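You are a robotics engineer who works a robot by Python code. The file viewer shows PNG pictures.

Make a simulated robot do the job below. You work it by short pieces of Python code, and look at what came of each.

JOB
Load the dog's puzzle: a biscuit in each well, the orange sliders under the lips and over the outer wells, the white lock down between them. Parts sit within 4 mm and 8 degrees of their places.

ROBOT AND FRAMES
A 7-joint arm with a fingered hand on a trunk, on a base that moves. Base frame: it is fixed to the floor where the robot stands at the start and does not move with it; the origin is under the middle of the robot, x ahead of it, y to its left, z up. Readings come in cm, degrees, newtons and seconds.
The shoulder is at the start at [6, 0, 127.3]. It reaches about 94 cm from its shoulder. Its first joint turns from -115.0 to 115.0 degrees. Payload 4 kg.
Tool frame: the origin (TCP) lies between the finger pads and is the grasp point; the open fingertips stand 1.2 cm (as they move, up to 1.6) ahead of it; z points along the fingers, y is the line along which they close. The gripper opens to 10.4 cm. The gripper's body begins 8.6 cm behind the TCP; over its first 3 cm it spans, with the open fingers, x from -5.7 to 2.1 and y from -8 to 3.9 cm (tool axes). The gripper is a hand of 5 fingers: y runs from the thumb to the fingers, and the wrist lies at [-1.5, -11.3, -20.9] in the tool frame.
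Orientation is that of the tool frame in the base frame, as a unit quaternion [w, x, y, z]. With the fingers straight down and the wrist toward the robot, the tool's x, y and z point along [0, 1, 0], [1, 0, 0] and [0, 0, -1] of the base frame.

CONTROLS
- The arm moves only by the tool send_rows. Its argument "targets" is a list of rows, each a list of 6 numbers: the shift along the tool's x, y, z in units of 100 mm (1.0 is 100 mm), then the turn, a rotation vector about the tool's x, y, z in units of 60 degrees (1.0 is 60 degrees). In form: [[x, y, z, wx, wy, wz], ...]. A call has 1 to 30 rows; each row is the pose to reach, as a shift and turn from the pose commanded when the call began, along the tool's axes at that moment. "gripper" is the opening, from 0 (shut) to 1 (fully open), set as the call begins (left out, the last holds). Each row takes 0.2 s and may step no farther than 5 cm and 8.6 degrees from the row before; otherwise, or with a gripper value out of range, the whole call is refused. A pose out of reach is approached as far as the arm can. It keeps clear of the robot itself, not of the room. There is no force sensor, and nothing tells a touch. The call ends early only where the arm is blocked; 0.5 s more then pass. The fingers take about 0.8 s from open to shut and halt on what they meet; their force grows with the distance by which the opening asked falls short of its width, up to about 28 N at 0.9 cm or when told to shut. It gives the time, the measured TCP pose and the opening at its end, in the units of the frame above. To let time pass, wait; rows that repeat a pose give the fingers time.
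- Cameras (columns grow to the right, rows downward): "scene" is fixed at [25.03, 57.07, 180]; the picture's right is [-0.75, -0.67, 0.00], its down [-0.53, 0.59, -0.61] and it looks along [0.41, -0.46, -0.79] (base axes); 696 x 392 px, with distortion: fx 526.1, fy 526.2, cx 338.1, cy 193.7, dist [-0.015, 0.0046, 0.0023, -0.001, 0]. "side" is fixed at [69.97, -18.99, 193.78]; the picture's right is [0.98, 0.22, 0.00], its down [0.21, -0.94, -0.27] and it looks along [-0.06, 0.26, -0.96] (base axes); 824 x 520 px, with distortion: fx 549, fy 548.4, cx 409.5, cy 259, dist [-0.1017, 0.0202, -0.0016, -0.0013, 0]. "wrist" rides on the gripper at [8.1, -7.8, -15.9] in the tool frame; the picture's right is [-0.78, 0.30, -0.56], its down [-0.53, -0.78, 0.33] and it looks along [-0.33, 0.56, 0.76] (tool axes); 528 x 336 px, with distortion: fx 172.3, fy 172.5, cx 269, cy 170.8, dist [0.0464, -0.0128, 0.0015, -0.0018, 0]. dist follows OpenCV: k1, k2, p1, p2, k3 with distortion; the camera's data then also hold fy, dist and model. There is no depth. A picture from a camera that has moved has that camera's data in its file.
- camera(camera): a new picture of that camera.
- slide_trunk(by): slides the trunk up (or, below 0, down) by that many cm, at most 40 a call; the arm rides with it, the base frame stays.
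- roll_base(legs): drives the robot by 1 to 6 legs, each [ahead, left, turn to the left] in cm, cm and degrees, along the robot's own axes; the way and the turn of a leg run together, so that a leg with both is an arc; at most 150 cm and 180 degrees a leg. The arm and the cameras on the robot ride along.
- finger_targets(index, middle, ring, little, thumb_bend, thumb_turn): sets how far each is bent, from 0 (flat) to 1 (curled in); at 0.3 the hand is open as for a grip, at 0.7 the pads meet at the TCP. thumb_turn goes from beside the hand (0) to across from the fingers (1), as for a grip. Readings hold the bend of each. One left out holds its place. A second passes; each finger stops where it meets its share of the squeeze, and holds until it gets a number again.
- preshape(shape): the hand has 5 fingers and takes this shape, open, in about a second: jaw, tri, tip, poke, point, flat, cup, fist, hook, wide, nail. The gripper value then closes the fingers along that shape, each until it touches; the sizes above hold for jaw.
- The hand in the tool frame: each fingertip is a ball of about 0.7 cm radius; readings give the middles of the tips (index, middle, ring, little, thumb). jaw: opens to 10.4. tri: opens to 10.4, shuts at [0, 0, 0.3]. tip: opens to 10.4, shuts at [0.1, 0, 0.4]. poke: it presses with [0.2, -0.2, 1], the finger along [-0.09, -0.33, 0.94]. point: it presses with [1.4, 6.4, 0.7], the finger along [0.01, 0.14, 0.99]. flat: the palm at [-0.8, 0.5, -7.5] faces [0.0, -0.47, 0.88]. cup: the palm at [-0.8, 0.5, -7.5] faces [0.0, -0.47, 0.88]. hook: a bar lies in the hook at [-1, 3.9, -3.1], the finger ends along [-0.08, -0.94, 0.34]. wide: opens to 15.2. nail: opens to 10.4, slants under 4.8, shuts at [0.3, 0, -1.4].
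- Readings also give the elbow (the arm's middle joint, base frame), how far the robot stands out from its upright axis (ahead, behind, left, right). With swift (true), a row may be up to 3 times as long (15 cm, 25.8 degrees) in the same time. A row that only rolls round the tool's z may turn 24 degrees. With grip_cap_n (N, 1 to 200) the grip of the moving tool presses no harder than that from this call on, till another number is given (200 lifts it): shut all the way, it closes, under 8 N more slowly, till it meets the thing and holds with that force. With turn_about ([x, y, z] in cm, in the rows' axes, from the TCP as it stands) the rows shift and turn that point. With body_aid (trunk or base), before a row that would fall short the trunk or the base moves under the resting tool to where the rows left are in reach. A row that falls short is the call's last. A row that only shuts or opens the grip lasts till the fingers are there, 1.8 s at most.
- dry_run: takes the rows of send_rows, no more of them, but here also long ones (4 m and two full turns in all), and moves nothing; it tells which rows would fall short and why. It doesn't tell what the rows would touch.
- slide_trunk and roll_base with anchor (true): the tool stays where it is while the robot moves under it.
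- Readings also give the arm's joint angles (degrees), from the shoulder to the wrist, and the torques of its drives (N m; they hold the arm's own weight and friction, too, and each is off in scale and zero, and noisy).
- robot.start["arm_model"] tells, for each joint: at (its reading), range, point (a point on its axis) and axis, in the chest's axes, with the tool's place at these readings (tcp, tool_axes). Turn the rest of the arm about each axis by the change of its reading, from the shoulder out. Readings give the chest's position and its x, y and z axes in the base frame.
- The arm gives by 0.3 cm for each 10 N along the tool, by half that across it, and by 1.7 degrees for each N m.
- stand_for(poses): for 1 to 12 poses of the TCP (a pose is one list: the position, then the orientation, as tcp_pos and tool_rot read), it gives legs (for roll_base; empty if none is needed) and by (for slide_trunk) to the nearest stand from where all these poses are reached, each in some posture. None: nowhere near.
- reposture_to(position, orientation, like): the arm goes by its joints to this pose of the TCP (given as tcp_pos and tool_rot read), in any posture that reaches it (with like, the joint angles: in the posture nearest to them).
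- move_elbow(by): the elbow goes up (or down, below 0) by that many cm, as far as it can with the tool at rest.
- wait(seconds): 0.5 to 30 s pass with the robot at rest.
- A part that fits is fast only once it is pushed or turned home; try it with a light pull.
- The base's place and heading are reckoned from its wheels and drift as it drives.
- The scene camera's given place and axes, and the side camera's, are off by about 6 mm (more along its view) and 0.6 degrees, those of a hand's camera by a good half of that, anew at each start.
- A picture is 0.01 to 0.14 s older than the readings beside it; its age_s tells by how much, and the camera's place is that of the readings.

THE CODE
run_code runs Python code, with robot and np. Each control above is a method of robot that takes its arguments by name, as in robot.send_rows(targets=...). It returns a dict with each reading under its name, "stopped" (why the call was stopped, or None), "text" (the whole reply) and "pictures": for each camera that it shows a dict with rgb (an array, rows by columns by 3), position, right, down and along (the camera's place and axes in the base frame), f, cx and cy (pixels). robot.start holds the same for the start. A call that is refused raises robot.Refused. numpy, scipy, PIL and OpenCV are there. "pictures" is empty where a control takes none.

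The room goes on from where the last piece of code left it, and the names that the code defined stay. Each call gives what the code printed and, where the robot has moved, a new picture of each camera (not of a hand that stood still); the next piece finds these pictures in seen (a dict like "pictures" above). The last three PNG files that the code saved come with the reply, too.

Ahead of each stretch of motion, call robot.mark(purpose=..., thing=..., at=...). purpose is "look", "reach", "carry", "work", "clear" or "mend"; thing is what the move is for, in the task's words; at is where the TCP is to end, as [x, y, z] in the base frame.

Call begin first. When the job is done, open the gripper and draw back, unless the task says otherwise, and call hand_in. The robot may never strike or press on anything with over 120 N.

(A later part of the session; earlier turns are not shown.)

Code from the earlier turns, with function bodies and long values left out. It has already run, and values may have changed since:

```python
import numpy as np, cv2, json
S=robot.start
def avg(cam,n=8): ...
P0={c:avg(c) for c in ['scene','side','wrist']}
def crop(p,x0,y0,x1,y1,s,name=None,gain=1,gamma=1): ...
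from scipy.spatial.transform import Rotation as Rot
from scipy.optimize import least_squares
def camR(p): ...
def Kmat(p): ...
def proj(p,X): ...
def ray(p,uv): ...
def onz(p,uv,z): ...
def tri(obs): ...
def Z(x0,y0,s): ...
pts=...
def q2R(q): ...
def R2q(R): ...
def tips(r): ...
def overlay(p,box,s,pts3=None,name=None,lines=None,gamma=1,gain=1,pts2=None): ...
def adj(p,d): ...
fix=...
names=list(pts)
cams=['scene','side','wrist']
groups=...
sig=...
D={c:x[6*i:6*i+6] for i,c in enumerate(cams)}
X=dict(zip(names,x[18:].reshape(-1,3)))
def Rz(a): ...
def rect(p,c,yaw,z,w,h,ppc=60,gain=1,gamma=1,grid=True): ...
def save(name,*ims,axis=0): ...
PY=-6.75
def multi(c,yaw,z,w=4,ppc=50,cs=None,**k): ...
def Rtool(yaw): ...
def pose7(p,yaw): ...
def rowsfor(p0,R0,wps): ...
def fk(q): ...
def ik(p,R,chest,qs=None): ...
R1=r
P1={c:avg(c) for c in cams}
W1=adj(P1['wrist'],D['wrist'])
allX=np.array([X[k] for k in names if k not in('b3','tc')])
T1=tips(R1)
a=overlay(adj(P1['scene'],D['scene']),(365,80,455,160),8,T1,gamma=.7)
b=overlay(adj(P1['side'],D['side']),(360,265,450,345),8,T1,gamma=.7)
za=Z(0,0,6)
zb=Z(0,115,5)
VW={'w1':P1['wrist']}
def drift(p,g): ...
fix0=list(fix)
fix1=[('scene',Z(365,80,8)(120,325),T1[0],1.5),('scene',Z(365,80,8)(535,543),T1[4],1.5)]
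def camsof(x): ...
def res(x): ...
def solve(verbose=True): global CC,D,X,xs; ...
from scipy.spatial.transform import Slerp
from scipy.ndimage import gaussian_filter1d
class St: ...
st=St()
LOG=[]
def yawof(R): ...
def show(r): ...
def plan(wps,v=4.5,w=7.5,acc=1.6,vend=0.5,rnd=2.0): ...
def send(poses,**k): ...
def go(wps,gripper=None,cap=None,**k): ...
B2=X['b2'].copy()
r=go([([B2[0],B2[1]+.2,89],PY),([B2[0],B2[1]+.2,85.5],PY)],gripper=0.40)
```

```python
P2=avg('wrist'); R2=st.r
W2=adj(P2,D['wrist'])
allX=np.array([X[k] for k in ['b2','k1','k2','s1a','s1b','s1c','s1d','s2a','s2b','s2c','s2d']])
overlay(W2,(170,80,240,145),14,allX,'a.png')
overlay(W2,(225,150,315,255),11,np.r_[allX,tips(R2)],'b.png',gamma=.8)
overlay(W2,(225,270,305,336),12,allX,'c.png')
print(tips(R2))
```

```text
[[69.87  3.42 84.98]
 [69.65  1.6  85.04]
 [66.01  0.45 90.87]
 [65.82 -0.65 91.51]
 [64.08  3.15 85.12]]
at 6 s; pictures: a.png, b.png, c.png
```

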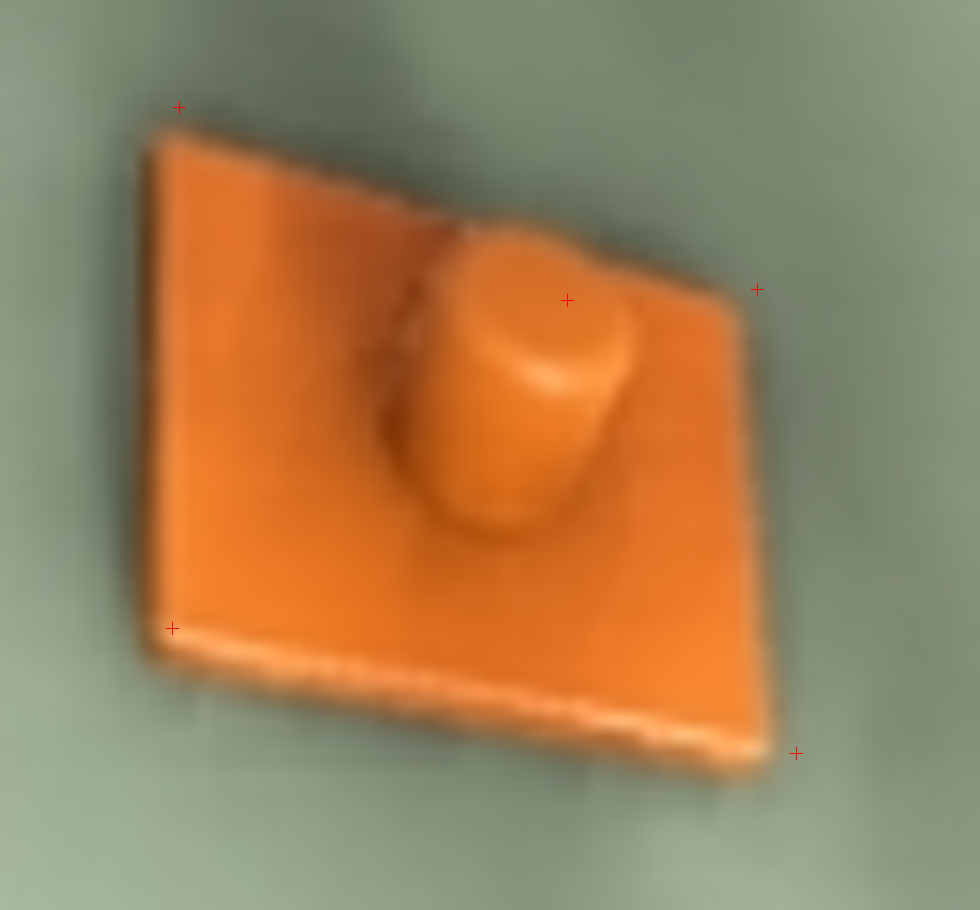

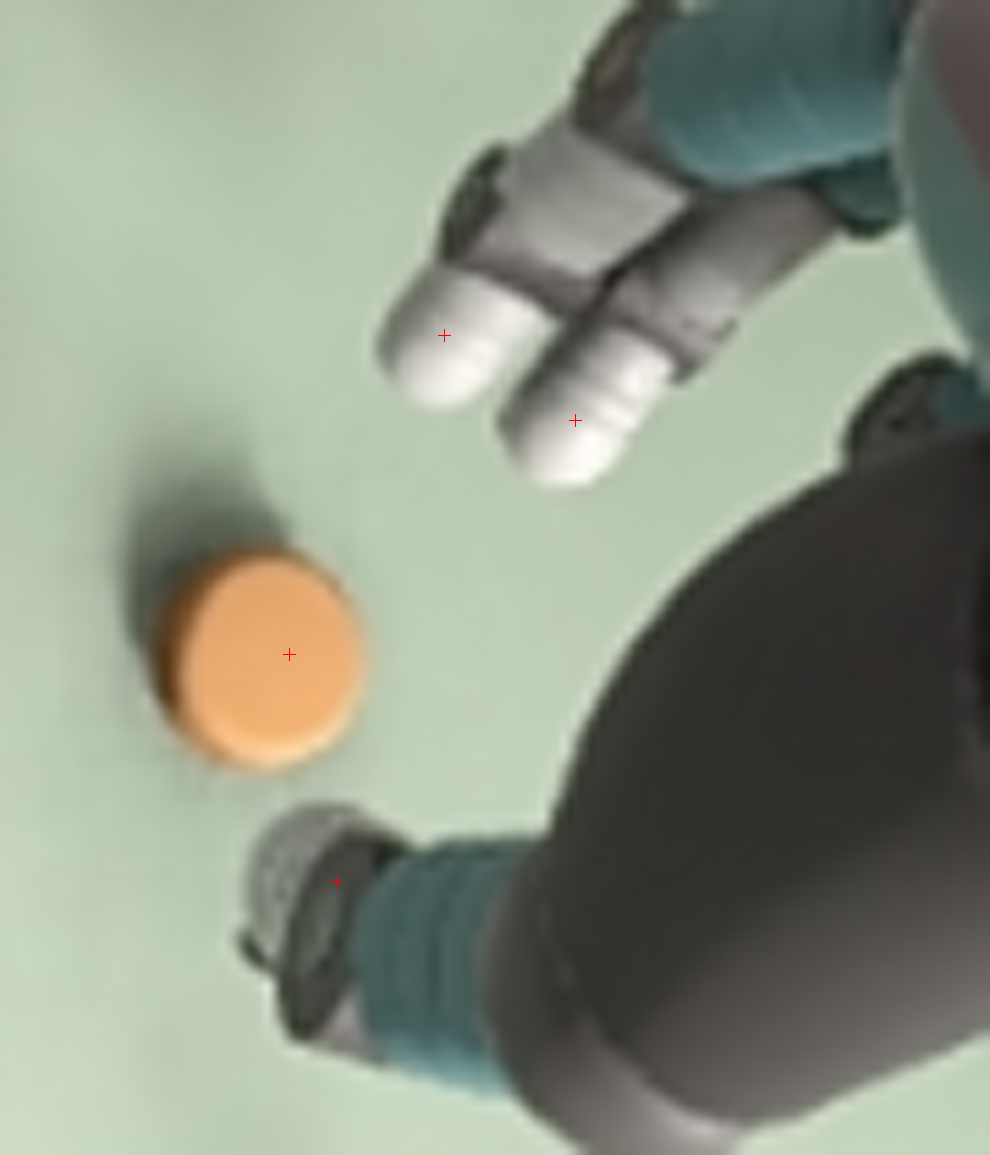

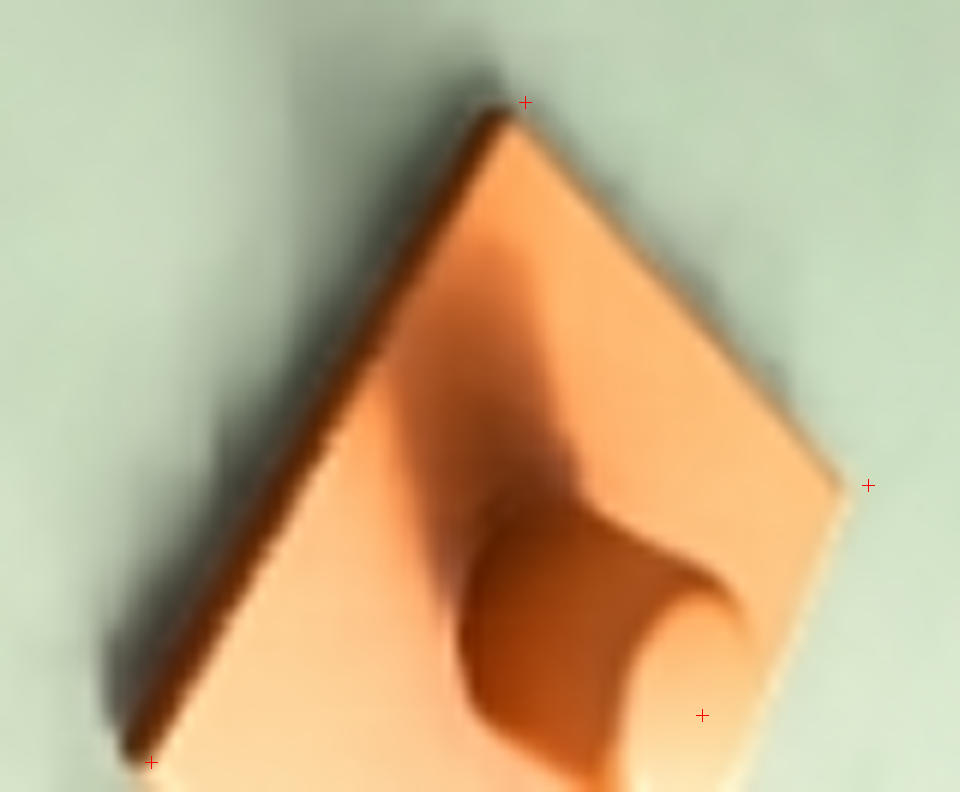

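```python
from scipy.ndimage import map_coordinates
def img(p): return p['f32'] if 'f32' in p else p['rgb'].astype(float)
def samp(p,uv):
    a=img(p); sh=uv.shape[:-1]; u=uv.reshape(-1,2)
    if '_spl' not in p:
        from scipy.ndimage import spline_filter
        p['_spl']=[spline_filter(a[...,c].astype(float),3) for c in range(3)]
    return np.stack([map_coordinates(p['_spl'][c],[u[:,1],u[:,0]],order=3,prefilter=False,mode='nearest') for c in range(3)],-1).reshape(sh+(3,))
def edge_meas(p,cam,A,B,kind,rng=2.0):
    """A: 3D points, B: points a little along the tangent. returns measured uv, normal, ok"""
    a=proj(cam,A); t=proj(cam,B)-a; t/=np.linalg.norm(t,axis=1,keepdims=True); n=np.c_[t[:,1],-t[:,0]]
    s=np.arange(-rng-1,rng+1.01,.1); tt=np.array([-1,-.5,0,.5,1])
    uv=a[:,None,None]+s[None,:,None,None]*n[:,None,None]+tt[None,None,:,None]*t[:,None,None]
    c=samp(p,uv).mean(2); out=np.zeros(len(a)); ok=np.zeros(len(a),bool)
    H,Wd=img(p).shape[:2]
    for i in range(len(a)):
        if not(4<a[i,0]<Wd-5 and 4<a[i,1]<H-5): continue
        f=c[i]
        if kind[i]=='o': f=(300*(f[:,0]-f[:,1])/(f[:,0]+f[:,1]+40))[:,None]
        g=np.linalg.norm(gaussian_filter1d(f,3,axis=0,order=1,mode='nearest'),axis=1)*10
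        j=10+np.argmax(g[10:-10])
        if j<=10 or j>=len(s)-11 or g[j]<8: continue
        lo=j;hi=j
        while lo>0 and g[lo-1]>.5*g[j] and g[lo-1]<=g[lo]+1e-6: lo-=1
        while hi<len(s)-1 and g[hi+1]>.5*g[j] and g[hi+1]<=g[hi]+1e-6: hi+=1
        w=g[lo:hi+1]-.5*g[j]; out[i]=(s[lo:hi+1]*w).sum()/w.sum(); ok[i]=True
    return a+out[:,None]*n,n,ok
# model: dict of scalars
M=dict(zt=80.33,ts=.5,tb=.95,rb=1.3,tl=1.15,hp=3.4,hk=2.85,rk=.85,
 s1x=77.65,s1y=12.97,s1t=24.,s1a=2.8,s1b=2.8, s2x=56.59,s2y=-3.71,s2t=-25.9,s2a=2.8,s2b=2.8,
 lkx=60.63,lky=26.05,lkt=-20.2,lka=2.8,lkb=2.8,
 b1x=50.16,b1y=11.6,b2x=67.2,b2y=2.5,b3x=65.77,b3y=-24.95,
 px=86.3,py=40.35,pt=-6.7,cl=8.82,cw=2.27,gl=2.96,gw=2.9,cd=.95,ww=1.75,wp=5.9)
def box_pts(M,o,side,u,top):
    a,b=M[o+'a'],M[o+'b']; side=np.asarray(side); u=np.asarray(u)
    x=np.choose(side,[a+0*u,-u*a,-a+0*u,u*a]); y=np.choose(side,[u*b,b+0*u,-u*b,-b+0*u])
    z=M['zt']+np.asarray(top)*(M['tl'] if o=='lk' else M['ts'])
    return np.c_[x,y,0*x]@Rz(M[o+'t']).T+np.c_[M[o+'x']+0*x,M[o+'y']+0*x,z+0*x]
def cyl_pts(M,o,side,u,top):
    return np.c_[M[o+'x']+M['rb']*np.cos(u),M[o+'y']+M['rb']*np.sin(u),M['zt']+top*M['tb']+0*u]
def puz_segs(M):
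    cl,cw,gl,gw,ww,wp,d=[M[k] for k in('cl','cw','gl','gw','ww','wp','cd')]
    s=[((cl,-cw,0),(cl,cw,0)),((-cl,cw,0),(-cl,-cw,0)),((cl,cw,0),(gl,cw,0)),((-gl,cw,0),(-cl,cw,0)),((gl,-cw,0),(cl,-cw,0)),((-cl,-cw,0),(-gl,-cw,0)),((gl,gw,0),(-gl,gw,0)),((-gl,-gw,0),(gl,-gw,0))]
    for i in(-1,0,1):
        c=i*wp; s+=[((c+ww,-ww,-d),(c+ww,ww,-d)),((c+ww,ww,-d),(c-ww,ww,-d)),((c-ww,ww,-d),(c-ww,-ww,-d)),((c-ww,-ww,-d),(c+ww,-ww,-d))]
    s+=[((gl,cw,0),(gl,gw,0)),((-gl,gw,0),(-gl,cw,0)),((gl,-gw,0),(gl,-cw,0)),((-gl,-cw,0),(-gl,-gw,0))]
    return np.array(s,float)
def P2W(M,L): return np.asarray(L,float)@Rz(M['pt']).T+[M['px'],M['py'],M['zt']+M['hp']]
def puz_pts(M,o,side,u,top):
    s=puz_segs(M)[side]; return P2W(M,s[:,0]+(s[:,1]-s[:,0])*((u+1)/2)[:,None])
def fn(o): return puz_pts if o=='p' else cyl_pts if o[0]=='b' else box_pts
def gen(M,cam,o,skip=None):
    cp=cam['position']
    if o=='p':
        sg=puz_segs(M); c=(cp-P2W(M,[0,0,0]))@Rz(M['pt']); side=[];u=[]
        for k,(a,b) in enumerate(sg):
            L=np.linalg.norm(b-a); us=np.linspace(-1+.9/L,1-.9/L,int(L*1.6)) if L>1 else [0]
            t=(b-a)/L; nout=np.array([t[1],-t[0],0])
            for uu in us:
                q=a+(b-a)*(uu+1)/2
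                if k<8 or k>=20:
                    if nout@(c-q)<-.12*np.linalg.norm(c-q): continue   # only edges whose wall is hidden
                else:
                    h=q+(c-q)*(-q[2])/(c[2]-q[2])
                    if not(abs(h[0])<M['cl']-.5 and abs(h[1])<(M['gw'] if abs(h[0])<M['gl']-.4 else M['cw'])-.45): continue
                side.append(k);u.append(uu)
        side=np.array(side);u=np.array(u);top=0*u;kind=['g']*len(u)
    elif o[0]=='b':
        u=np.arange(16)*np.pi/8; side=0*u; d=cp[:2]-[M[o+'x'],M[o+'y']]
        top=(np.cos(u)*d[0]+np.sin(u)*d[1]<M['rb'])*1.; kind=['o']*16
    else:
        side=np.repeat(np.arange(4),7); u=np.tile(np.linspace(-.8,.8,7),4)
        c=(cp-[M[o+'x'],M[o+'y'],0])@Rz(M[o+'t']); vis=np.array([c[0],c[1],-c[0],-c[1]])>2.8
        top=(~vis[side])*1.; kind=['g' if o=='lk' else 'o']*len(u)
        # drop samples behind the knob or handle
        A=box_pts(M,o,side,u,top); keep=np.ones(len(u),bool)
        for h in np.linspace(.6,3.3,10):
            q=A+(cp-A)*((M['zt']+h-A[:,2])/(cp[2]-A[:,2]))[:,None]; l=(q-[M[o+'x'],M[o+'y'],0])@Rz(M[o+'t'])
            keep&=~((top>0)&(((abs(l[:,0])<1.6)&(abs(l[:,1])<2.8)&(h>1.3)) if o=='lk' else (np.hypot(l[:,0],l[:,1])<1.3)))
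        if o=='lk': keep&=top>0
        side,u,top=side[keep],u[keep],top[keep]; kind=[k for k,z in zip(kind,keep) if z]
    return side,u,top,kind
VIEWS={'scene':dict(p=P0['scene'],typ='scene',objs=['p','s1','s2','lk','b1','b2','b3']),
       'side':dict(p=P0['side'],typ='side',objs=['p','s1','s2','lk','b1','b2','b3']),
       'w0':dict(p=P0['wrist'],typ='w0',objs=['s1','s2','b1','b2','b3','lk']),
       'w1':dict(p=P1['wrist'],typ='w',objs=['p','s1','s2','lk','b1','b2']),
       'w2':dict(p=P2,typ='w',objs=['s1','s2','b2'])}
G=dict(scene=D['scene'].copy(),side=D['side'].copy(),wrist=D['wrist'].copy(),drift=xs[18:21].copy())
def camv(G,k):
    v=VIEWS[k]; t=v['typ']
    if t in('scene','side'): return drift(adj(v['p'],G[t]),G['drift'])
    c=adj(adj(v['p'],G['wrist']),G.get(k,np.zeros(6)))
    return drift(c,G['drift']) if t=='w0' else c
TIPS=[('w2',Z(225,150,11)(441,345),tips(R2)[0],.6),('w2',Z(225,150,11)(562,425),tips(R2)[1],.6),('w2',Z(225,150,11)(322,880),tips(R2)[4],.8)]
PRI=dict(ts=(.5,.1),tl=(1.15,.1),tb=(1,.15))
FROZEN={'hk','rk'}
def measure(rng):
    OB=[]
    for k,v in VIEWS.items():
        cam=camv(G,k)
        for o in v['objs']:
            side,u,top,kind=gen(M,cam,o)
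            if len(u)==0: continue
            A=fn(o)(M,o,side,u,top);B=fn(o)(M,o,side,u+.02,top)
            m,n,ok=edge_meas(v['p'],cam,A,B,kind,rng)
            if 'mask' in v: ok&=v['mask'](o,A,m)
            if ok.any(): OB.append((k,o,side[ok],u[ok],top[ok],m[ok],n[ok]))
    return OB
def fitall(rngs=(2.5,1.5,1.2)):
    global M,G,OB,SD
    for k,v in VIEWS.items():
        if v['typ'][0]=='w': G.setdefault(k,np.zeros(6))
    mk=[k for k in M if k not in FROZEN]; gk=list(G); sz=[len(G[k]) for k in gk]; M0=dict(M)
    def unp(x):
        m=dict(M0); m.update(zip(mk,x[:len(mk)])); g=dict(zip(gk,np.split(x[len(mk):],np.cumsum(sz)[:-1]))); return m,g
    def rs(x):
        m,g=unp(x); C={k:camv(g,k) for k in VIEWS}; r=[]
        for k,o,side,u,top,me,n in OB: r.append(((proj(C[k],fn(o)(m,o,side,u,top))-me)*n).sum(1)/.45)
        for k in gk: r.append(g[k]/(sig[k] if k in sig else [1,1,1] if k=='drift' else [.03]*3+[np.radians(.07)]*3))
        for k,uv,Y,s in TIPS: r.append((proj(adj(VIEWS[k]['p'],g['wrist']) if VIEWS[k]['typ']=='w' else C[k],Y)[0]-uv)/s)
        for c,uv,Y,s in fix0[:4]: r.append((proj(adj(P0[c],g[c]),Y)[0]-uv)/s)
        for c,uv,Y,s in fix1: r.append((proj(C[c],Y)[0]-uv)/s)
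        r.append([(m[k]-a)/b for k,(a,b) in PRI.items()]); r.append([(m[k]-M0[k])/5 for k in mk])
        return np.concatenate(r)
    for rng in rngs:
        OB=measure(rng); x=np.r_[[M[k] for k in mk],np.concatenate([G[k] for k in gk])]
        sol=least_squares(rs,x,loss='soft_l1',f_scale=1,x_scale='jac',max_nfev=15); M,G=unp(sol.x)
    SD=dict(zip(mk,np.sqrt(np.diag(np.linalg.inv(sol.jac.T@sol.jac)))))
    print(' '.join('%s=%.2f(%.2f)'%(k,M[k],SD[k]) for k in mk))
    for k in gk: print(k,G[k][:3],np.degrees(G[k][3:]))
    for k in VIEWS:
        print(k,[(o,len(u),round(float(np.std(((proj(camv(G,k),fn(o)(M,o,side,u,top))-me)*n).sum(1))),2)) for kk,o,side,u,top,me,n in OB if kk==k])
    for k,uv,Y,s in TIPS: print('tip',k,proj(adj(VIEWS[k]['p'],G['wrist']) if VIEWS[k]['typ']=='w' else camv(G,k),Y)[0]-uv)
import time; t0=time.time(); fitall(); print(time.time()-t0)
def lines(M,objs):
    L=[];u=np.linspace(-1,1,9)
    for o in objs:
        if o=='p': L+=[puz_pts(M,o,np.full(9,k),u,0) for k in range(24)]
        elif o[0]=='b': L+=[cyl_pts(M,o,0,np.linspace(0,6.284,30),t) for t in(0,1)]
        else: L+=[box_pts(M,o,np.full(9,k),u,t) for k in range(4) for t in(0,1)]
    return L
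def ov(k,box,s,name=None,**kw):
    return overlay(camv(G,k),box,s,None,name,lines=lines(M,VIEWS[k]['objs']),pts2=np.concatenate([o[5] for o in OB if o[0]==k]),**kw)
ov('w2',(170,80,300,336),5,'a.png'); ov('side',(490,125,590,185),12,'b.png'); ov('scene',(140,232,220,312),12,'c.png');
```

```text
zt=80.70(0.19) ts=0.24(0.06) tb=0.72(0.06) rb=1.26(0.01) tl=1.14(0.07) hp=3.30(0.07) s1x=77.57(0.13) s1y=13.20(0.11) s1t=24.33(0.39) s1a=2.99(0.02) s1b=2.90(0.02) s2x=56.51(0.10) s2y=-3.56(0.12) s2t=-26.05(0.38) s2a=2.93(0.02) s2b=2.89(0.02) lkx=60.44(0.14) lky=26.22(0.13) lkt=-20.01(0.57) lka=2.85(0.02) lkb=2.81(0.05) b1x=50.05(0.11) b1y=11.77(0.13) b2x=67.21(0.10) b2y=2.68(0.11) b3x=65.76(0.15) b3y=-24.96(0.14) px=86.00(0.20) py=40.63(0.16) pt=-6.62(0.25) cl=8.82(0.04) cw=2.30(0.02) gl=2.99(0.04) gw=2.92(0.02) cd=1.01(0.03) ww=1.71(0.01) wp=5.97(0.03)
scene [-0.38  0.32 -0.39] [-0.45 -0.28  0.04]
side [-0.15  0.06  0.41] [-0.31  0.03  0.01]
wrist [ 0.57 -0.19 -0.21] [ 0.14 -0.23 -0.24]
drift [0.2  0.35 0.1 ] []
w0 [ 0.  0. -0.] [-0.02  0.   -0.01]
w1 [-0.01  0.02 -0.01] [-0.06 -0.09 -0.05]
w2 [ 0.01 -0.02  0.01] [0.11 0.04 0.05]
scene [('p', 122, 0.33), ('s1', 25, 0.1), ('s2', 26, 0.1), ('lk', 9, 0.06), ('b1', 16, 0.24), ('b2', 16, 0.2), ('b3', 16, 0.13)]
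side [('p', 86, 0.31), ('s1', 27, 0.27), ('s2', 28, 0.25), ('lk', 9, 0.05), ('b1', 16, 0.21), ('b2', 16, 0.22), ('b3', 16, 0.13)]
w0 [('s1', 24, 0.18), ('s2', 27, 0.21), ('b1', 16, 0.29), ('b2', 16, 0.19), ('b3', 16, 0.19), ('lk', 7, 0.05)]
w1 [('p', 75, 0.17), ('s1', 26, 0.16), ('s2', 28, 0.19), ('lk', 9, 0.06), ('b1', 16, 0.37), ('b2', 16, 0.2)]
w2 [('s1', 24, 0.08), ('s2', 15, 0.1), ('b2', 16, 0.25)]
tip w2 [-0.49 -0.3 ]
tip w2 [0.34 0.01]
tip w2 [ 0.47 -0.07]
7.6185712814331055
at 6 s; pictures: a.png, b.png, c.png
```

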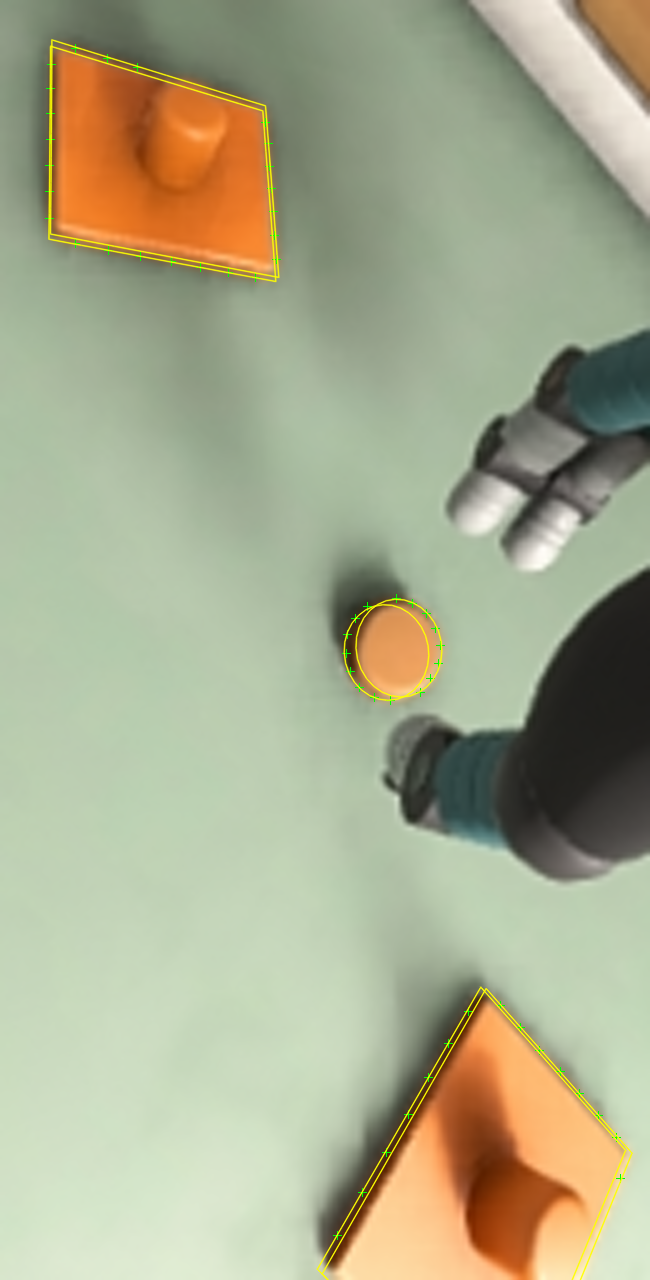

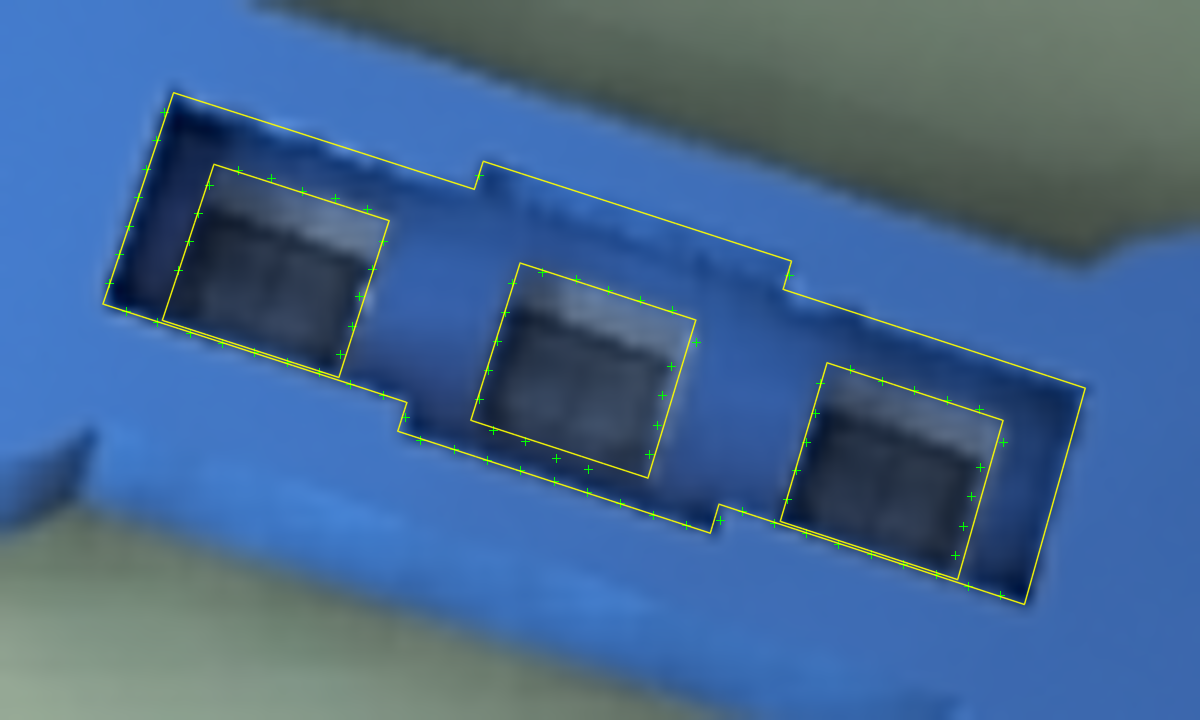

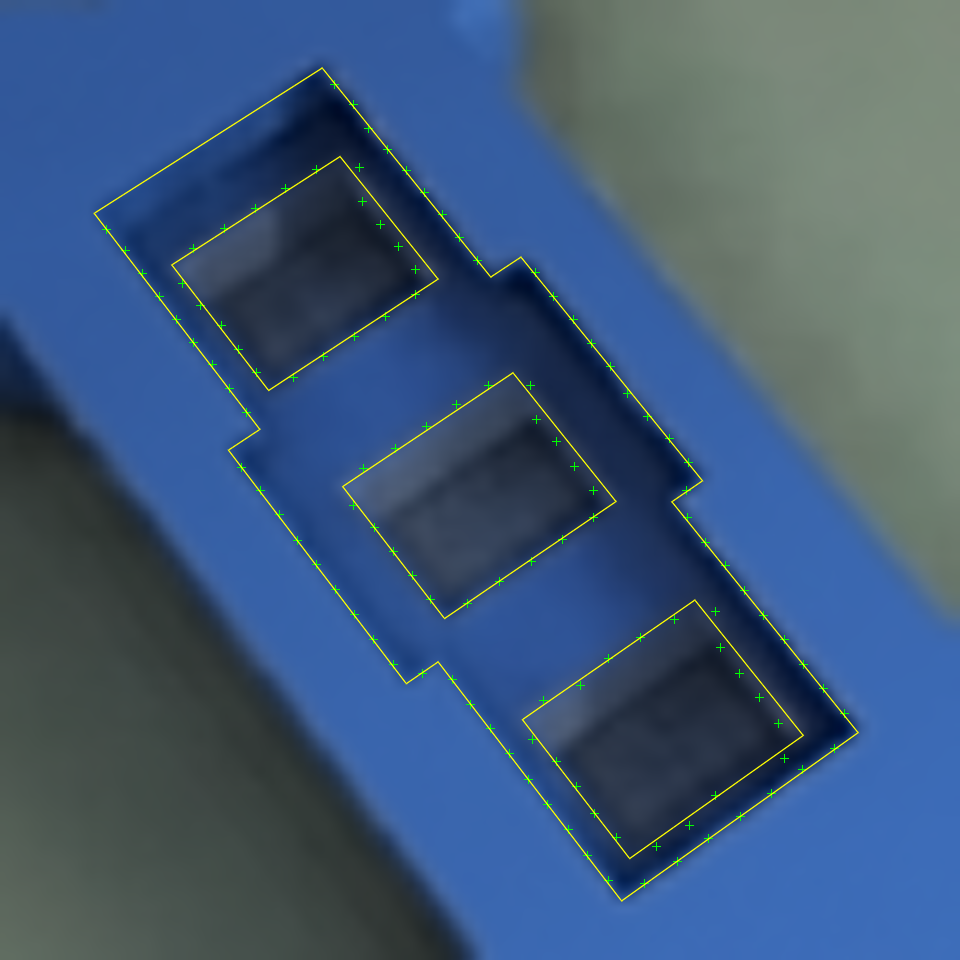

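```python
M.update(bw=.4,bf=.4)
def bias(m,k,o): return 0 if o in('p','lk') else (m['bw'] if VIEWS[k]['typ'][0]=='w' else m['bf'])
PRI=dict(ts=(.5,.05),tl=(1.15,.1),tb=(1,.1))
def fitall(rngs=(2.5,1.5,1.2),quiet=False):
    global M,G,OB,SD
    for k,v in VIEWS.items():
        if v['typ'][0]=='w': G.setdefault(k,np.zeros(6))
    mk=[k for k in M if k not in FROZEN]; gk=list(G); sz=[len(G[k]) for k in gk]; M0=dict(M)
    def unp(x):
        m=dict(M0); m.update(zip(mk,x[:len(mk)])); g=dict(zip(gk,np.split(x[len(mk):],np.cumsum(sz)[:-1]))); return m,g
    def rs(x):
        m,g=unp(x); C={k:camv(g,k) for k in VIEWS}; r=[]
        for k,o,side,u,top,me,n in OB: r.append((((proj(C[k],fn(o)(m,o,side,u,top))-me)*n).sum(1)-bias(m,k,o))/.45)
        for k in gk: r.append(g[k]/(sig[k] if k in sig else [1,1,1] if k=='drift' else [.03]*3+[np.radians(.07)]*3))
        for k,uv,Y,s in TIPS: r.append((proj(adj(VIEWS[k]['p'],g['wrist']) if VIEWS[k]['typ']=='w' else C[k],Y)[0]-uv)/s)
        for c,uv,Y,s in fix0[:4]: r.append((proj(adj(P0[c],g[c]),Y)[0]-uv)/s)
        for c,uv,Y,s in fix1: r.append((proj(C[c],Y)[0]-uv)/s)
        r.append([(m[k]-a)/b for k,(a,b) in PRI.items()]); r.append([(m[k]-M0[k])/5 for k in mk])
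        return np.concatenate(r)
    for rng in rngs:
        OB=measure(rng); x=np.r_[[M[k] for k in mk],np.concatenate([G[k] for k in gk])]
        sol=least_squares(rs,x,loss='soft_l1',f_scale=1,x_scale='jac',max_nfev=12); M,G=unp(sol.x)
    SD=dict(zip(mk,np.sqrt(np.diag(np.linalg.inv(sol.jac.T@sol.jac)))))
    print(' '.join('%s=%.2f(%.2f)'%(k,M[k],SD[k]) for k in mk))
    for k in gk: print(k,G[k][:3],np.degrees(G[k][3:]),end='; ')
    print()
    for k in VIEWS:
        print(k,[(o,len(u),round(float(np.std(((proj(camv(G,k),fn(o)(M,o,side,u,top))-me)*n).sum(1))),2)) for kk,o,side,u,top,me,n in OB if kk==k])
    for k,uv,Y,s in TIPS: print('tip',k,proj(adj(VIEWS[k]['p'],G['wrist']) if VIEWS[k]['typ']=='w' else camv(G,k),Y)[0]-uv,end='; ')
fitall((1.5,1.3))
```

```text
zt=80.70(0.19) ts=0.24(0.06) tb=0.70(0.06) rb=1.21(0.02) tl=1.13(0.07) hp=3.30(0.07) s1x=77.56(0.13) s1y=13.21(0.11) s1t=24.35(0.39) s1a=2.94(0.03) s1b=2.85(0.02) s2x=56.51(0.10) s2y=-3.55(0.12) s2t=-26.07(0.38) s2a=2.89(0.02) s2b=2.85(0.02) lkx=60.43(0.14) lky=26.22(0.13) lkt=-19.99(0.57) lka=2.85(0.02) lkb=2.81(0.05) b1x=50.04(0.11) b1y=11.78(0.13) b2x=67.21(0.10) b2y=2.69(0.11) b3x=65.76(0.15) b3y=-24.96(0.14) px=85.98(0.20) py=40.64(0.16) pt=-6.61(0.25) cl=8.82(0.04) cw=2.30(0.02) gl=2.99(0.04) gw=2.92(0.02) cd=1.01(0.03) ww=1.71(0.01) wp=5.97(0.03) bw=0.30(0.11) bf=0.18(0.09)
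scene [-0.37  0.37 -0.4 ] [-0.43 -0.29  0.05]; side [-0.15  0.07  0.4 ] [-0.3   0.04  0.01]; wrist [ 0.58 -0.2  -0.23] [ 0.13 -0.24 -0.24]; drift [0.18 0.33 0.11] []; w0 [ 0.  0. -0.] [-0.02  0.01 -0.01]; w1 [-0.01  0.03 -0.  ] [-0.06 -0.09 -0.07]; w2 [ 0.01 -0.03  0.  ] [0.09 0.04 0.07]; 
scene [('p', 119, 0.32), ('s1', 23, 0.1), ('s2', 26, 0.11), ('lk', 9, 0.06), ('b1', 16, 0.25), ('b2', 16, 0.21), ('b3', 16, 0.13)]
side [('p', 86, 0.31), ('s1', 27, 0.21), ('s2', 28, 0.25), ('lk', 9, 0.05), ('b1', 16, 0.2), ('b2', 16, 0.22), ('b3', 16, 0.13)]
w0 [('s1', 24, 0.14), ('s2', 26, 0.21), ('b1', 16, 0.23), ('b2', 16, 0.18), ('b3', 16, 0.18), ('lk', 7, 0.05)]
w1 [('p', 74, 0.17), ('s1', 26, 0.15), ('s2', 28, 0.19), ('lk', 9, 0.06), ('b1', 15, 0.3), ('b2', 16, 0.19)]
w2 [('s1', 24, 0.08), ('s2', 15, 0.1), ('b2', 16, 0.25)]
tip w2 [-0.5  -0.29]; tip w2 [0.31 0.01]; tip w2 [ 0.45 -0.09];
at 6 s; pictures: none, as the robot has not moved
```

```python
def err(): return np.array(st.r['tcp_pos'])-st.p
def tcp_for(xy,z,yaw,off=(-.04,.1)):
    return np.array([xy[0],xy[1],z])-Rtool(yaw)@[off[0],off[1],0]
tgt=tcp_for([M['b2x'],M['b2y']],81.62,PY); print(tgt)
e=err()
r=go([(tgt-e+[0,0,2],PY),(tgt-e,PY)],v=1.5,vend=.25,rnd=.8)
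P3=avg('wrist',6); R3=r
overlay(adj(P3,G['wrist']),(225,150,315,255),10,tips(r),'a.png',gamma=.8,lines=lines(M,['b2']));
```

```text
[67.11  2.74 81.62]
t 7.5 stopped None tcp [67.15, 2.6, 81.83] yaw -6.73 tilt [-0.31  0.18] err [-0.16  0.03  0.11] gap 4.08 bend [0.54, 0.54, 0.95, 0.96, 0.55, 1.0]
 tips [[0.89, 2.79, 0.41], [-0.95, 2.78, 0.34], [-2.49, -0.73, -5.48], [-3.6, -0.79, -6.12], [-0.05, -2.93, 0.29]] 
 q [18.5, 74.4, -14.4, 108.9, -29.9, -44.9, 18.2] tau [0.49, -16.13, -2.02, 0.39, 0.2, -0.69, -0.15] chest [22.65, 20.11, 127.34] elbow [60.34, 9.37, 136.9]
at 7 s; pictures: scene, wrist, side, a.png
```

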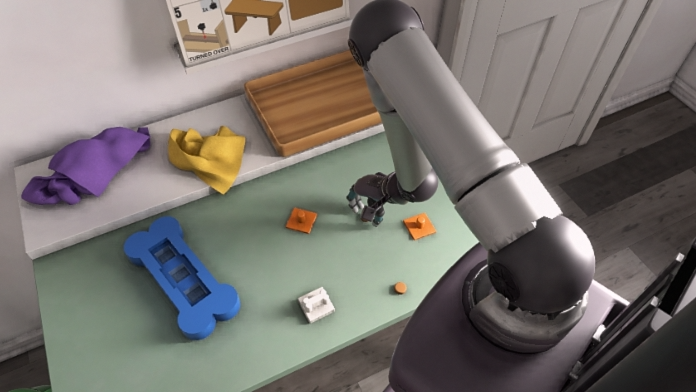

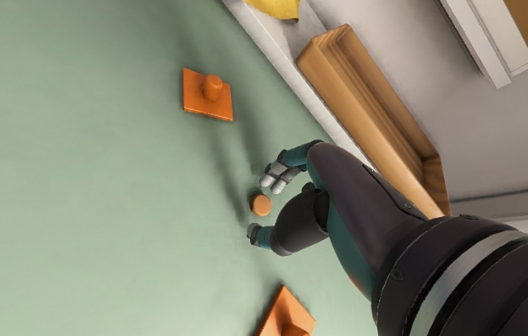

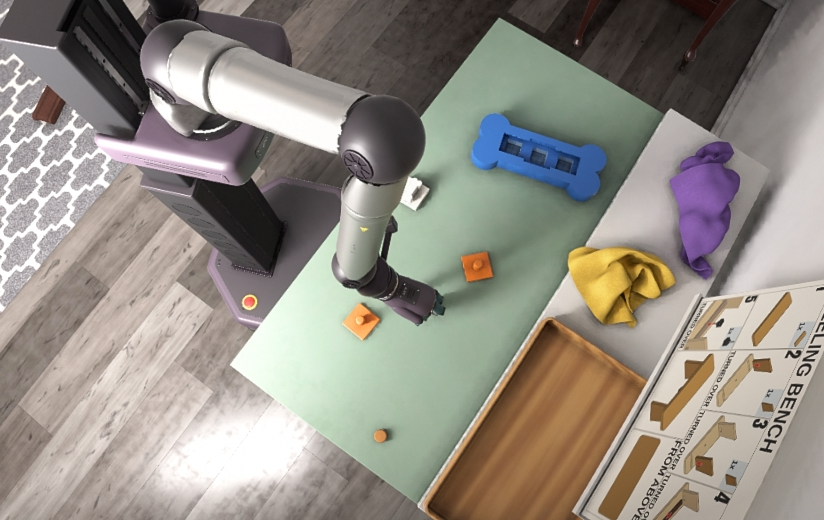

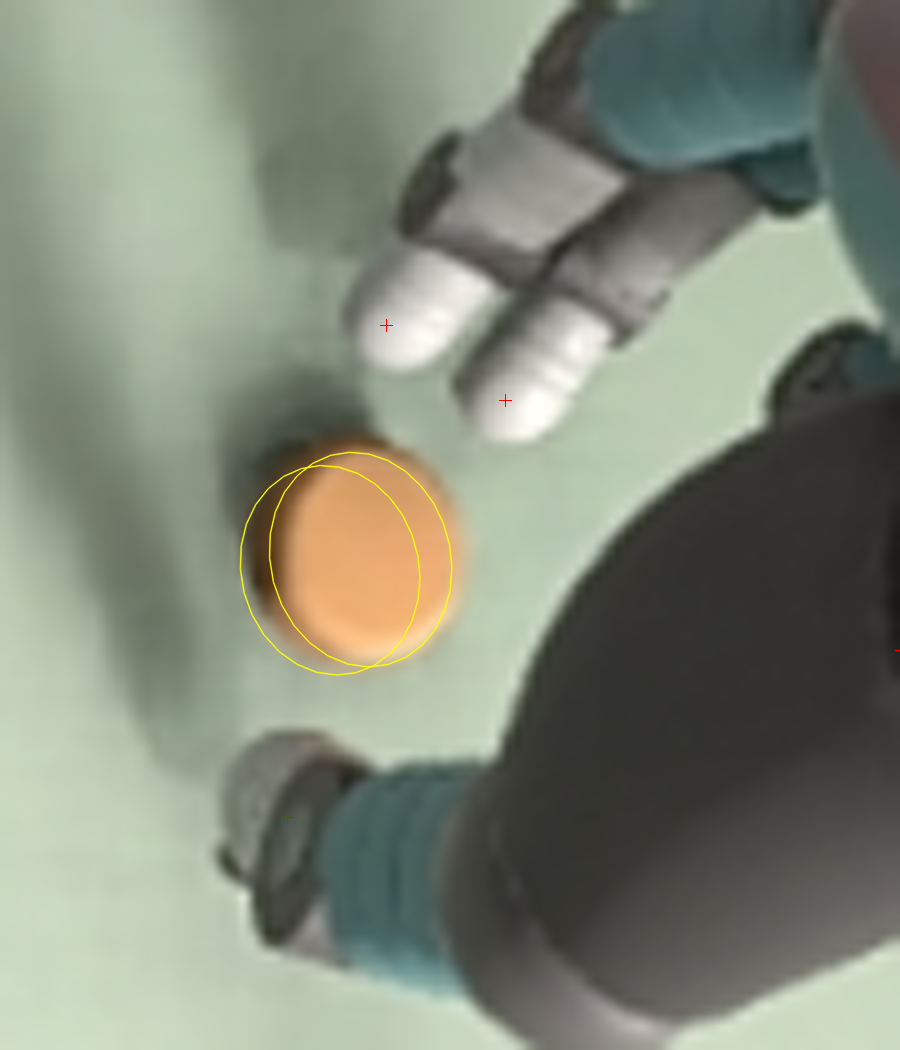

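```python
def rel(p,r):
    R=q2R(r['tool_rot']); return R.T@(p['position']-np.array(r['tcp_pos'])), camR(p)@R
np.set_printoptions(precision=3)
for p,r in [(S['pictures']['wrist'],S),(P0['wrist'],S),(R1['pictures']['wrist'],R1),(P1['wrist'],R1),(R2['pictures']['wrist'],R2),(P2,R2),(R3['pictures']['wrist'],R3),(P3,R3)]:
    a,b=rel(p,r); print(p['position'],a,b.ravel())
for i in range(3):
    r=robot.camera(camera='wrist'); print(r.keys() if i==0 else '',r['text'][:300], r['pictures']['wrist']['position'])
```

```text
Traceback (most recent call last):
  File "code19", line 5, in <module>
    for p,r in [(S['pictures']['wrist'],S),(P0['wrist'],S),(R1['pictures']['wrist'],R1),(P1['wrist'],R1),(R2['pictures']['wrist'],R2),(P2,R2),(R3['pictures']['wrist'],R3),(P3,R3)]:
                                                            ~~~~~~~~~~~~~~^^^^^^^^^
KeyError: 'wrist'
at 7 s; pictures: none, as the robot has not moved
```

```python
for p,r in [(S['pictures']['wrist'],S),(P0['wrist'],S),(P1['wrist'],R1),(R2['pictures'].get('wrist'),R2),(P2,R2),(R3['pictures'].get('wrist'),R3),(P3,R3),(seen.get('wrist'),R3)]:
    if p is None: print(None); continue
    a,b=rel(p,r); print(p['position'],a,b.ravel())
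for i in range(3):
    r=robot.camera(camera='wrist'); print(r.keys() if i==0 else '',r['text'][:300], r['pictures']['wrist']['position'])
print(R2['tool_rot'],R3['tool_rot'])
```

```text
[ 32.79 -14.81 123.11] [  8.21  -7.86 -15.78] [-0.777  0.297 -0.555 -0.535 -0.776  0.334 -0.332  0.556  0.762]
[ 32.79 -14.81 123.11] [  8.21  -7.86 -15.78] [-0.777  0.297 -0.555 -0.535 -0.776  0.334 -0.332  0.556  0.762]
[ 55.21   5.27 123.1 ] [  8.281  -7.838 -15.94 ] [-0.778  0.298 -0.554 -0.534 -0.778  0.332 -0.332  0.554  0.764]
None
[ 60.1   11.92 101.26] [  8.264  -7.973 -15.792] [-0.776  0.297 -0.556 -0.535 -0.777  0.331 -0.334  0.555  0.762]
None
[60.4  11.64 97.76] [  8.226  -7.856 -15.864] [-0.777  0.295 -0.556 -0.534 -0.776  0.336 -0.333  0.558  0.76 ]
[60.4  11.64 97.76] [  8.226  -7.856 -15.864] [-0.777  0.295 -0.556 -0.534 -0.776  0.336 -0.333  0.558  0.76 ]
dict_keys(['stopped', 'text', 'taken', 'pictures']) taken [60.4  11.64 97.76]
 taken [60.4  11.64 97.76]
 taken [60.4  11.64 97.76]
[-0.003, 0.747, 0.665, 0.0] [-0.003, 0.747, 0.664, -0.001]
at 7 s; pictures: none, as the robot has not moved
```

```python
RELS=[rel(p,r) for p,r in [(P0['wrist'],S),(P1['wrist'],R1),(P2,R2),(P3,R3)]]
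def nomcam():
    a=np.mean([x[0] for x in RELS],0); b=np.mean([x[1] for x in RELS],0)
    q={k:P2[k] for k in('f','fy','cx','cy','dist')}; q['position']=a; q['right'],q['down'],q['along']=b; return q
VIEWS['tool']=dict(p=nomcam(),typ='w',objs=[])
ft=np.array(R2['fingertips'])
TIPS=[('tool',Z(225,150,11)(441,345),ft[0],.5),('tool',Z(225,150,11)(562,425),ft[1],.5),('tool',Z(225,150,11)(322,880),ft[4],.7)]
VIEWS['w3']=dict(p=P3,typ='w',objs=['s1','s2','b2'])
fitall((2,1.3))
def toolpose(p):
    n=nomcam(); R=camR(p).T@camR(n); return p['position']-R@n['position'],R
print(); print(toolpose(P2)[0],R2['tcp_pos'],toolpose(P3)[0],R3['tcp_pos'])
```

```text
zt=80.65(0.17) ts=0.25(0.05) tb=0.68(0.05) rb=1.22(0.02) tl=1.13(0.07) hp=3.30(0.07) s1x=77.62(0.11) s1y=13.12(0.11) s1t=24.33(0.34) s1a=2.94(0.03) s1b=2.86(0.02) s2x=56.52(0.09) s2y=-3.60(0.11) s2t=-26.19(0.35) s2a=2.89(0.02) s2b=2.85(0.02) lkx=60.49(0.13) lky=26.15(0.12) lkt=-20.11(0.56) lka=2.85(0.02) lkb=2.81(0.05) b1x=50.09(0.10) b1y=11.73(0.12) b2x=67.24(0.09) b2y=2.61(0.10) b3x=65.74(0.14) b3y=-25.03(0.13) px=86.08(0.19) py=40.53(0.15) pt=-6.66(0.23) cl=8.83(0.04) cw=2.30(0.02) gl=2.99(0.04) gw=2.92(0.02) cd=1.01(0.03) ww=1.71(0.01) wp=5.97(0.03) bw=0.29(0.10) bf=0.16(0.08)
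scene [-0.331  0.368 -0.301] [-0.416 -0.279  0.095]; side [-0.205  0.071  0.438] [-0.341  0.06   0.062]; wrist [ 0.49  -0.1   -0.222] [ 0.127 -0.111 -0.176]; drift [0.223 0.372 0.07 ] []; w0 [ 0.003  0.003 -0.002] [-0.008  0.001 -0.004]; w1 [-0.007  0.011 -0.001] [-0.032 -0.037 -0.038]; w2 [ 0.026 -0.055  0.029] [0.193 0.207 0.075]; tool [ 0.  0. -0.] [-0. -0.  0.]; w3 [-0.019  0.019 -0.025] [-0.033 -0.056 -0.019]; 
scene [('p', 119, 0.32), ('s1', 23, 0.11), ('s2', 26, 0.1), ('lk', 9, 0.06), ('b1', 16, 0.26), ('b2', 16, 0.2), ('b3', 16, 0.13)]
side [('p', 86, 0.31), ('s1', 28, 0.3), ('s2', 28, 0.25), ('lk', 9, 0.05), ('b1', 16, 0.2), ('b2', 16, 0.22), ('b3', 16, 0.14)]
w0 [('s1', 24, 0.16), ('s2', 26, 0.21), ('b1', 16, 0.24), ('b2', 16, 0.21), ('b3', 16, 0.18), ('lk', 7, 0.05)]
w1 [('p', 75, 0.18), ('s1', 26, 0.16), ('s2', 28, 0.18), ('lk', 9, 0.06), ('b1', 15, 0.29), ('b2', 16, 0.19)]
w2 [('s1', 24, 0.09), ('s2', 15, 0.1), ('b2', 16, 0.23)]
tool []
w3 [('s1', 24, 0.15), ('s2', 13, 0.1), ('b2', 16, 0.24)]
tip tool [-0.586 -0.234]; tip tool [0.257 0.054]; tip tool [0.488 0.056]; 
[66.893  2.864 85.355] [67.0, 2.86, 85.4] [67.224  2.573 81.874] [67.15, 2.6, 81.83]
at 7 s; pictures: none, as the robot has not moved
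```

```python
np.set_printoptions(precision=2)
r=send([(st.p+[0,0.03,-.25],st.R)])
r=send([(st.p,st.R)],gripper=0.0,grip_cap_n=6)
P4=avg('wrist',6); R4=r
overlay(adj(P4,G['wrist']),(225,150,315,255),10,tips(r),'a.png',gamma=.8,lines=lines(M,['b2']));
```

```text
t 8.0 stopped None tcp [67.21, 2.63, 81.64] yaw -6.48 tilt [-0.23  0.26] err [-0.1   0.03  0.17] gap 4.08 bend [0.54, 0.54, 0.95, 0.96, 0.55, 1.0]
 tips [[0.89, 2.79, 0.41], [-0.95, 2.78, 0.34], [-2.49, -0.73, -5.48], [-3.6, -0.79, -6.12], [-0.05, -2.93, 0.29]] 
 q [18.5, 74.8, -14.3, 108.6, -29.7, -45.1, 18.1] tau [0.68, -15.96, -2.15, 0.46, 0.13, -0.72, -0.19] chest [22.65, 20.11, 127.34] elbow [60.57, 9.72, 136.71]
t 9.7 stopped None tcp [67.19, 2.65, 81.66] yaw -6.48 tilt [-0.23  0.26] err [-0.12  0.05  0.19] gap 1.75 bend [0.64, 0.64, 0.97, 0.98, 0.64, 1.0]
 tips [[0.8, 1.59, 0.41], [-0.83, 1.65, 0.41], [-2.49, -0.75, -5.75], [-3.59, -0.81, -6.37], [0.0, -1.45, 0.3]] 
 q [18.4, 74.8, -14.3, 108.7, -29.6, -45.1, 18.1] tau [0.32, -16.03, -2.35, 1.53, 0.1, -0.4, -0.18] chest [22.64, 20.12, 127.34] elbow [60.57, 9.72, 136.71]
at 10 s; pictures: scene, wrist, side, a.png
```

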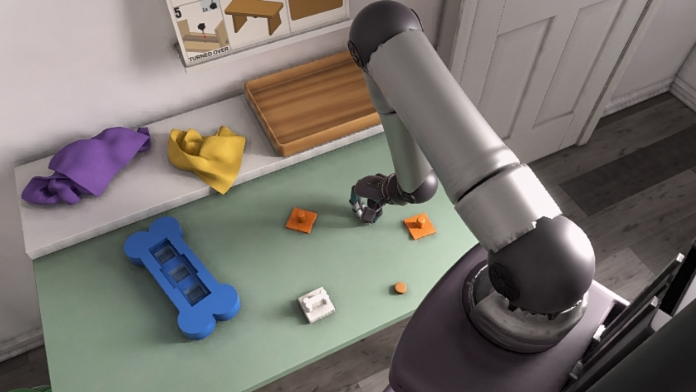

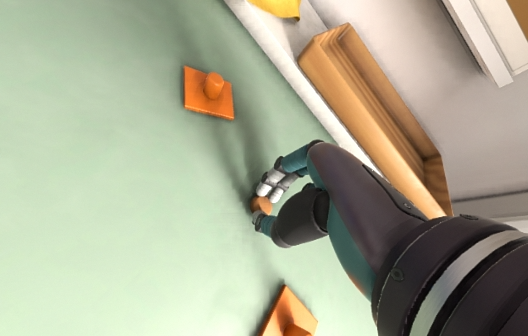

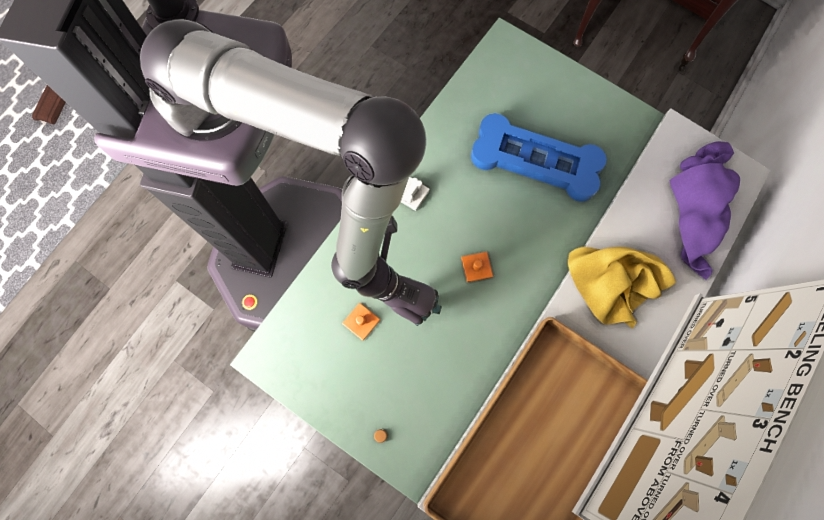

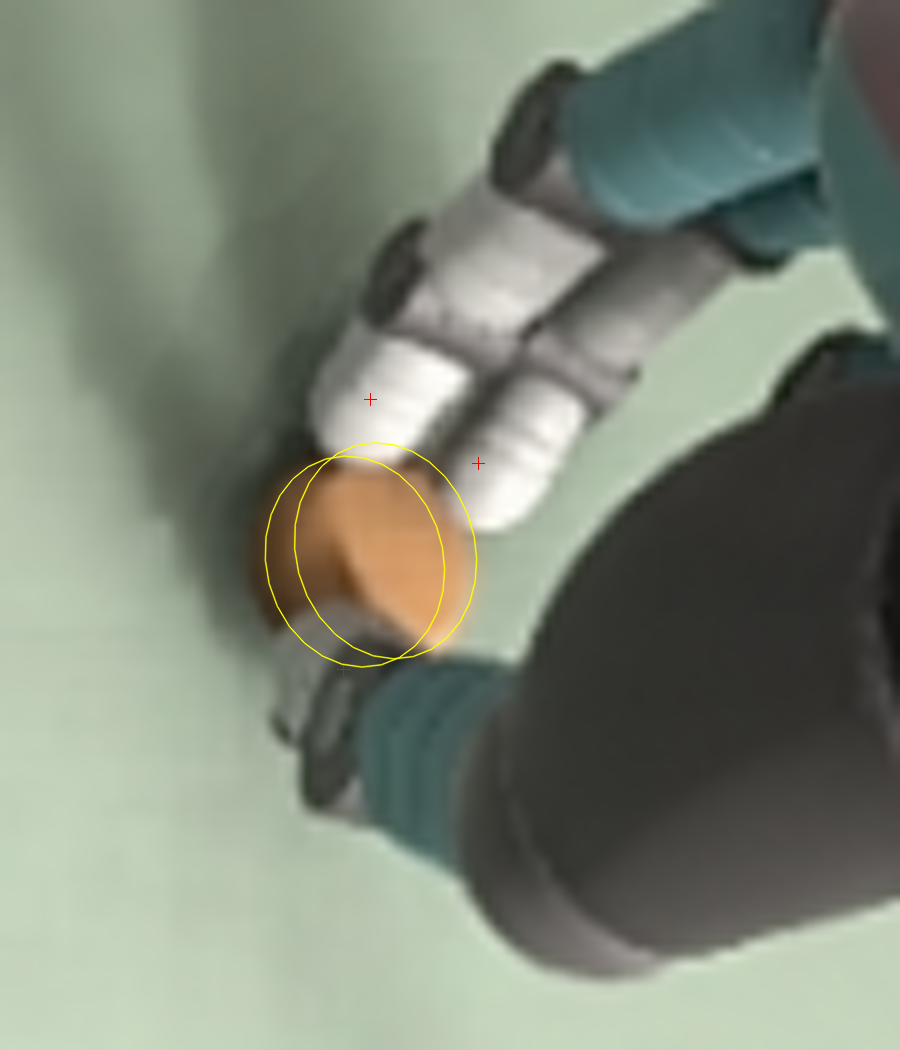

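```python
TC=adj(nomcam(),G['wrist'])
def disc_top(p,guess,rng=2.5):
    pass
zz=Z(225,150,10)
for name,uv in [('P3',zz(375,548)),('P4',zz(374,560))]:
    d=ray(TC,uv)[0]
    for z in (.2,.4,.6,.8,1.0): print(name,z,TC['position']+d*(z-TC['position'][2])/d[2])
print(toolpose(P4)[0],R4['tcp_pos'])
a=np.array(crop(P3,243,188,281,226,16,gamma=.8)); b=np.array(crop(P4,243,188,281,226,16,gamma=.8)); save('a.png',a,b,axis=1)
Ps=avg('scene'); crop(Ps,340,185,395,235,16,'b.png',gamma=.7)
```

```text
P3 0.2 [ 0.15 -0.11  0.2 ]
P3 0.4 [ 0.06 -0.01  0.4 ]
P3 0.6 [-0.04  0.08  0.6 ]
P3 0.8 [-0.13  0.17  0.8 ]
P3 1.0 [-0.23  0.26  1.  ]
P4 0.2 [ 0.11 -0.24  0.2 ]
P4 0.4 [ 0.02 -0.15  0.4 ]
P4 0.6 [-0.08 -0.06  0.6 ]
P4 0.8 [-0.18  0.04  0.8 ]
P4 1.0 [-0.27  0.13  1.  ]
[67.24  2.64 81.59] [67.19, 2.65, 81.66]
at 10 s; pictures: a.png, b.png
```

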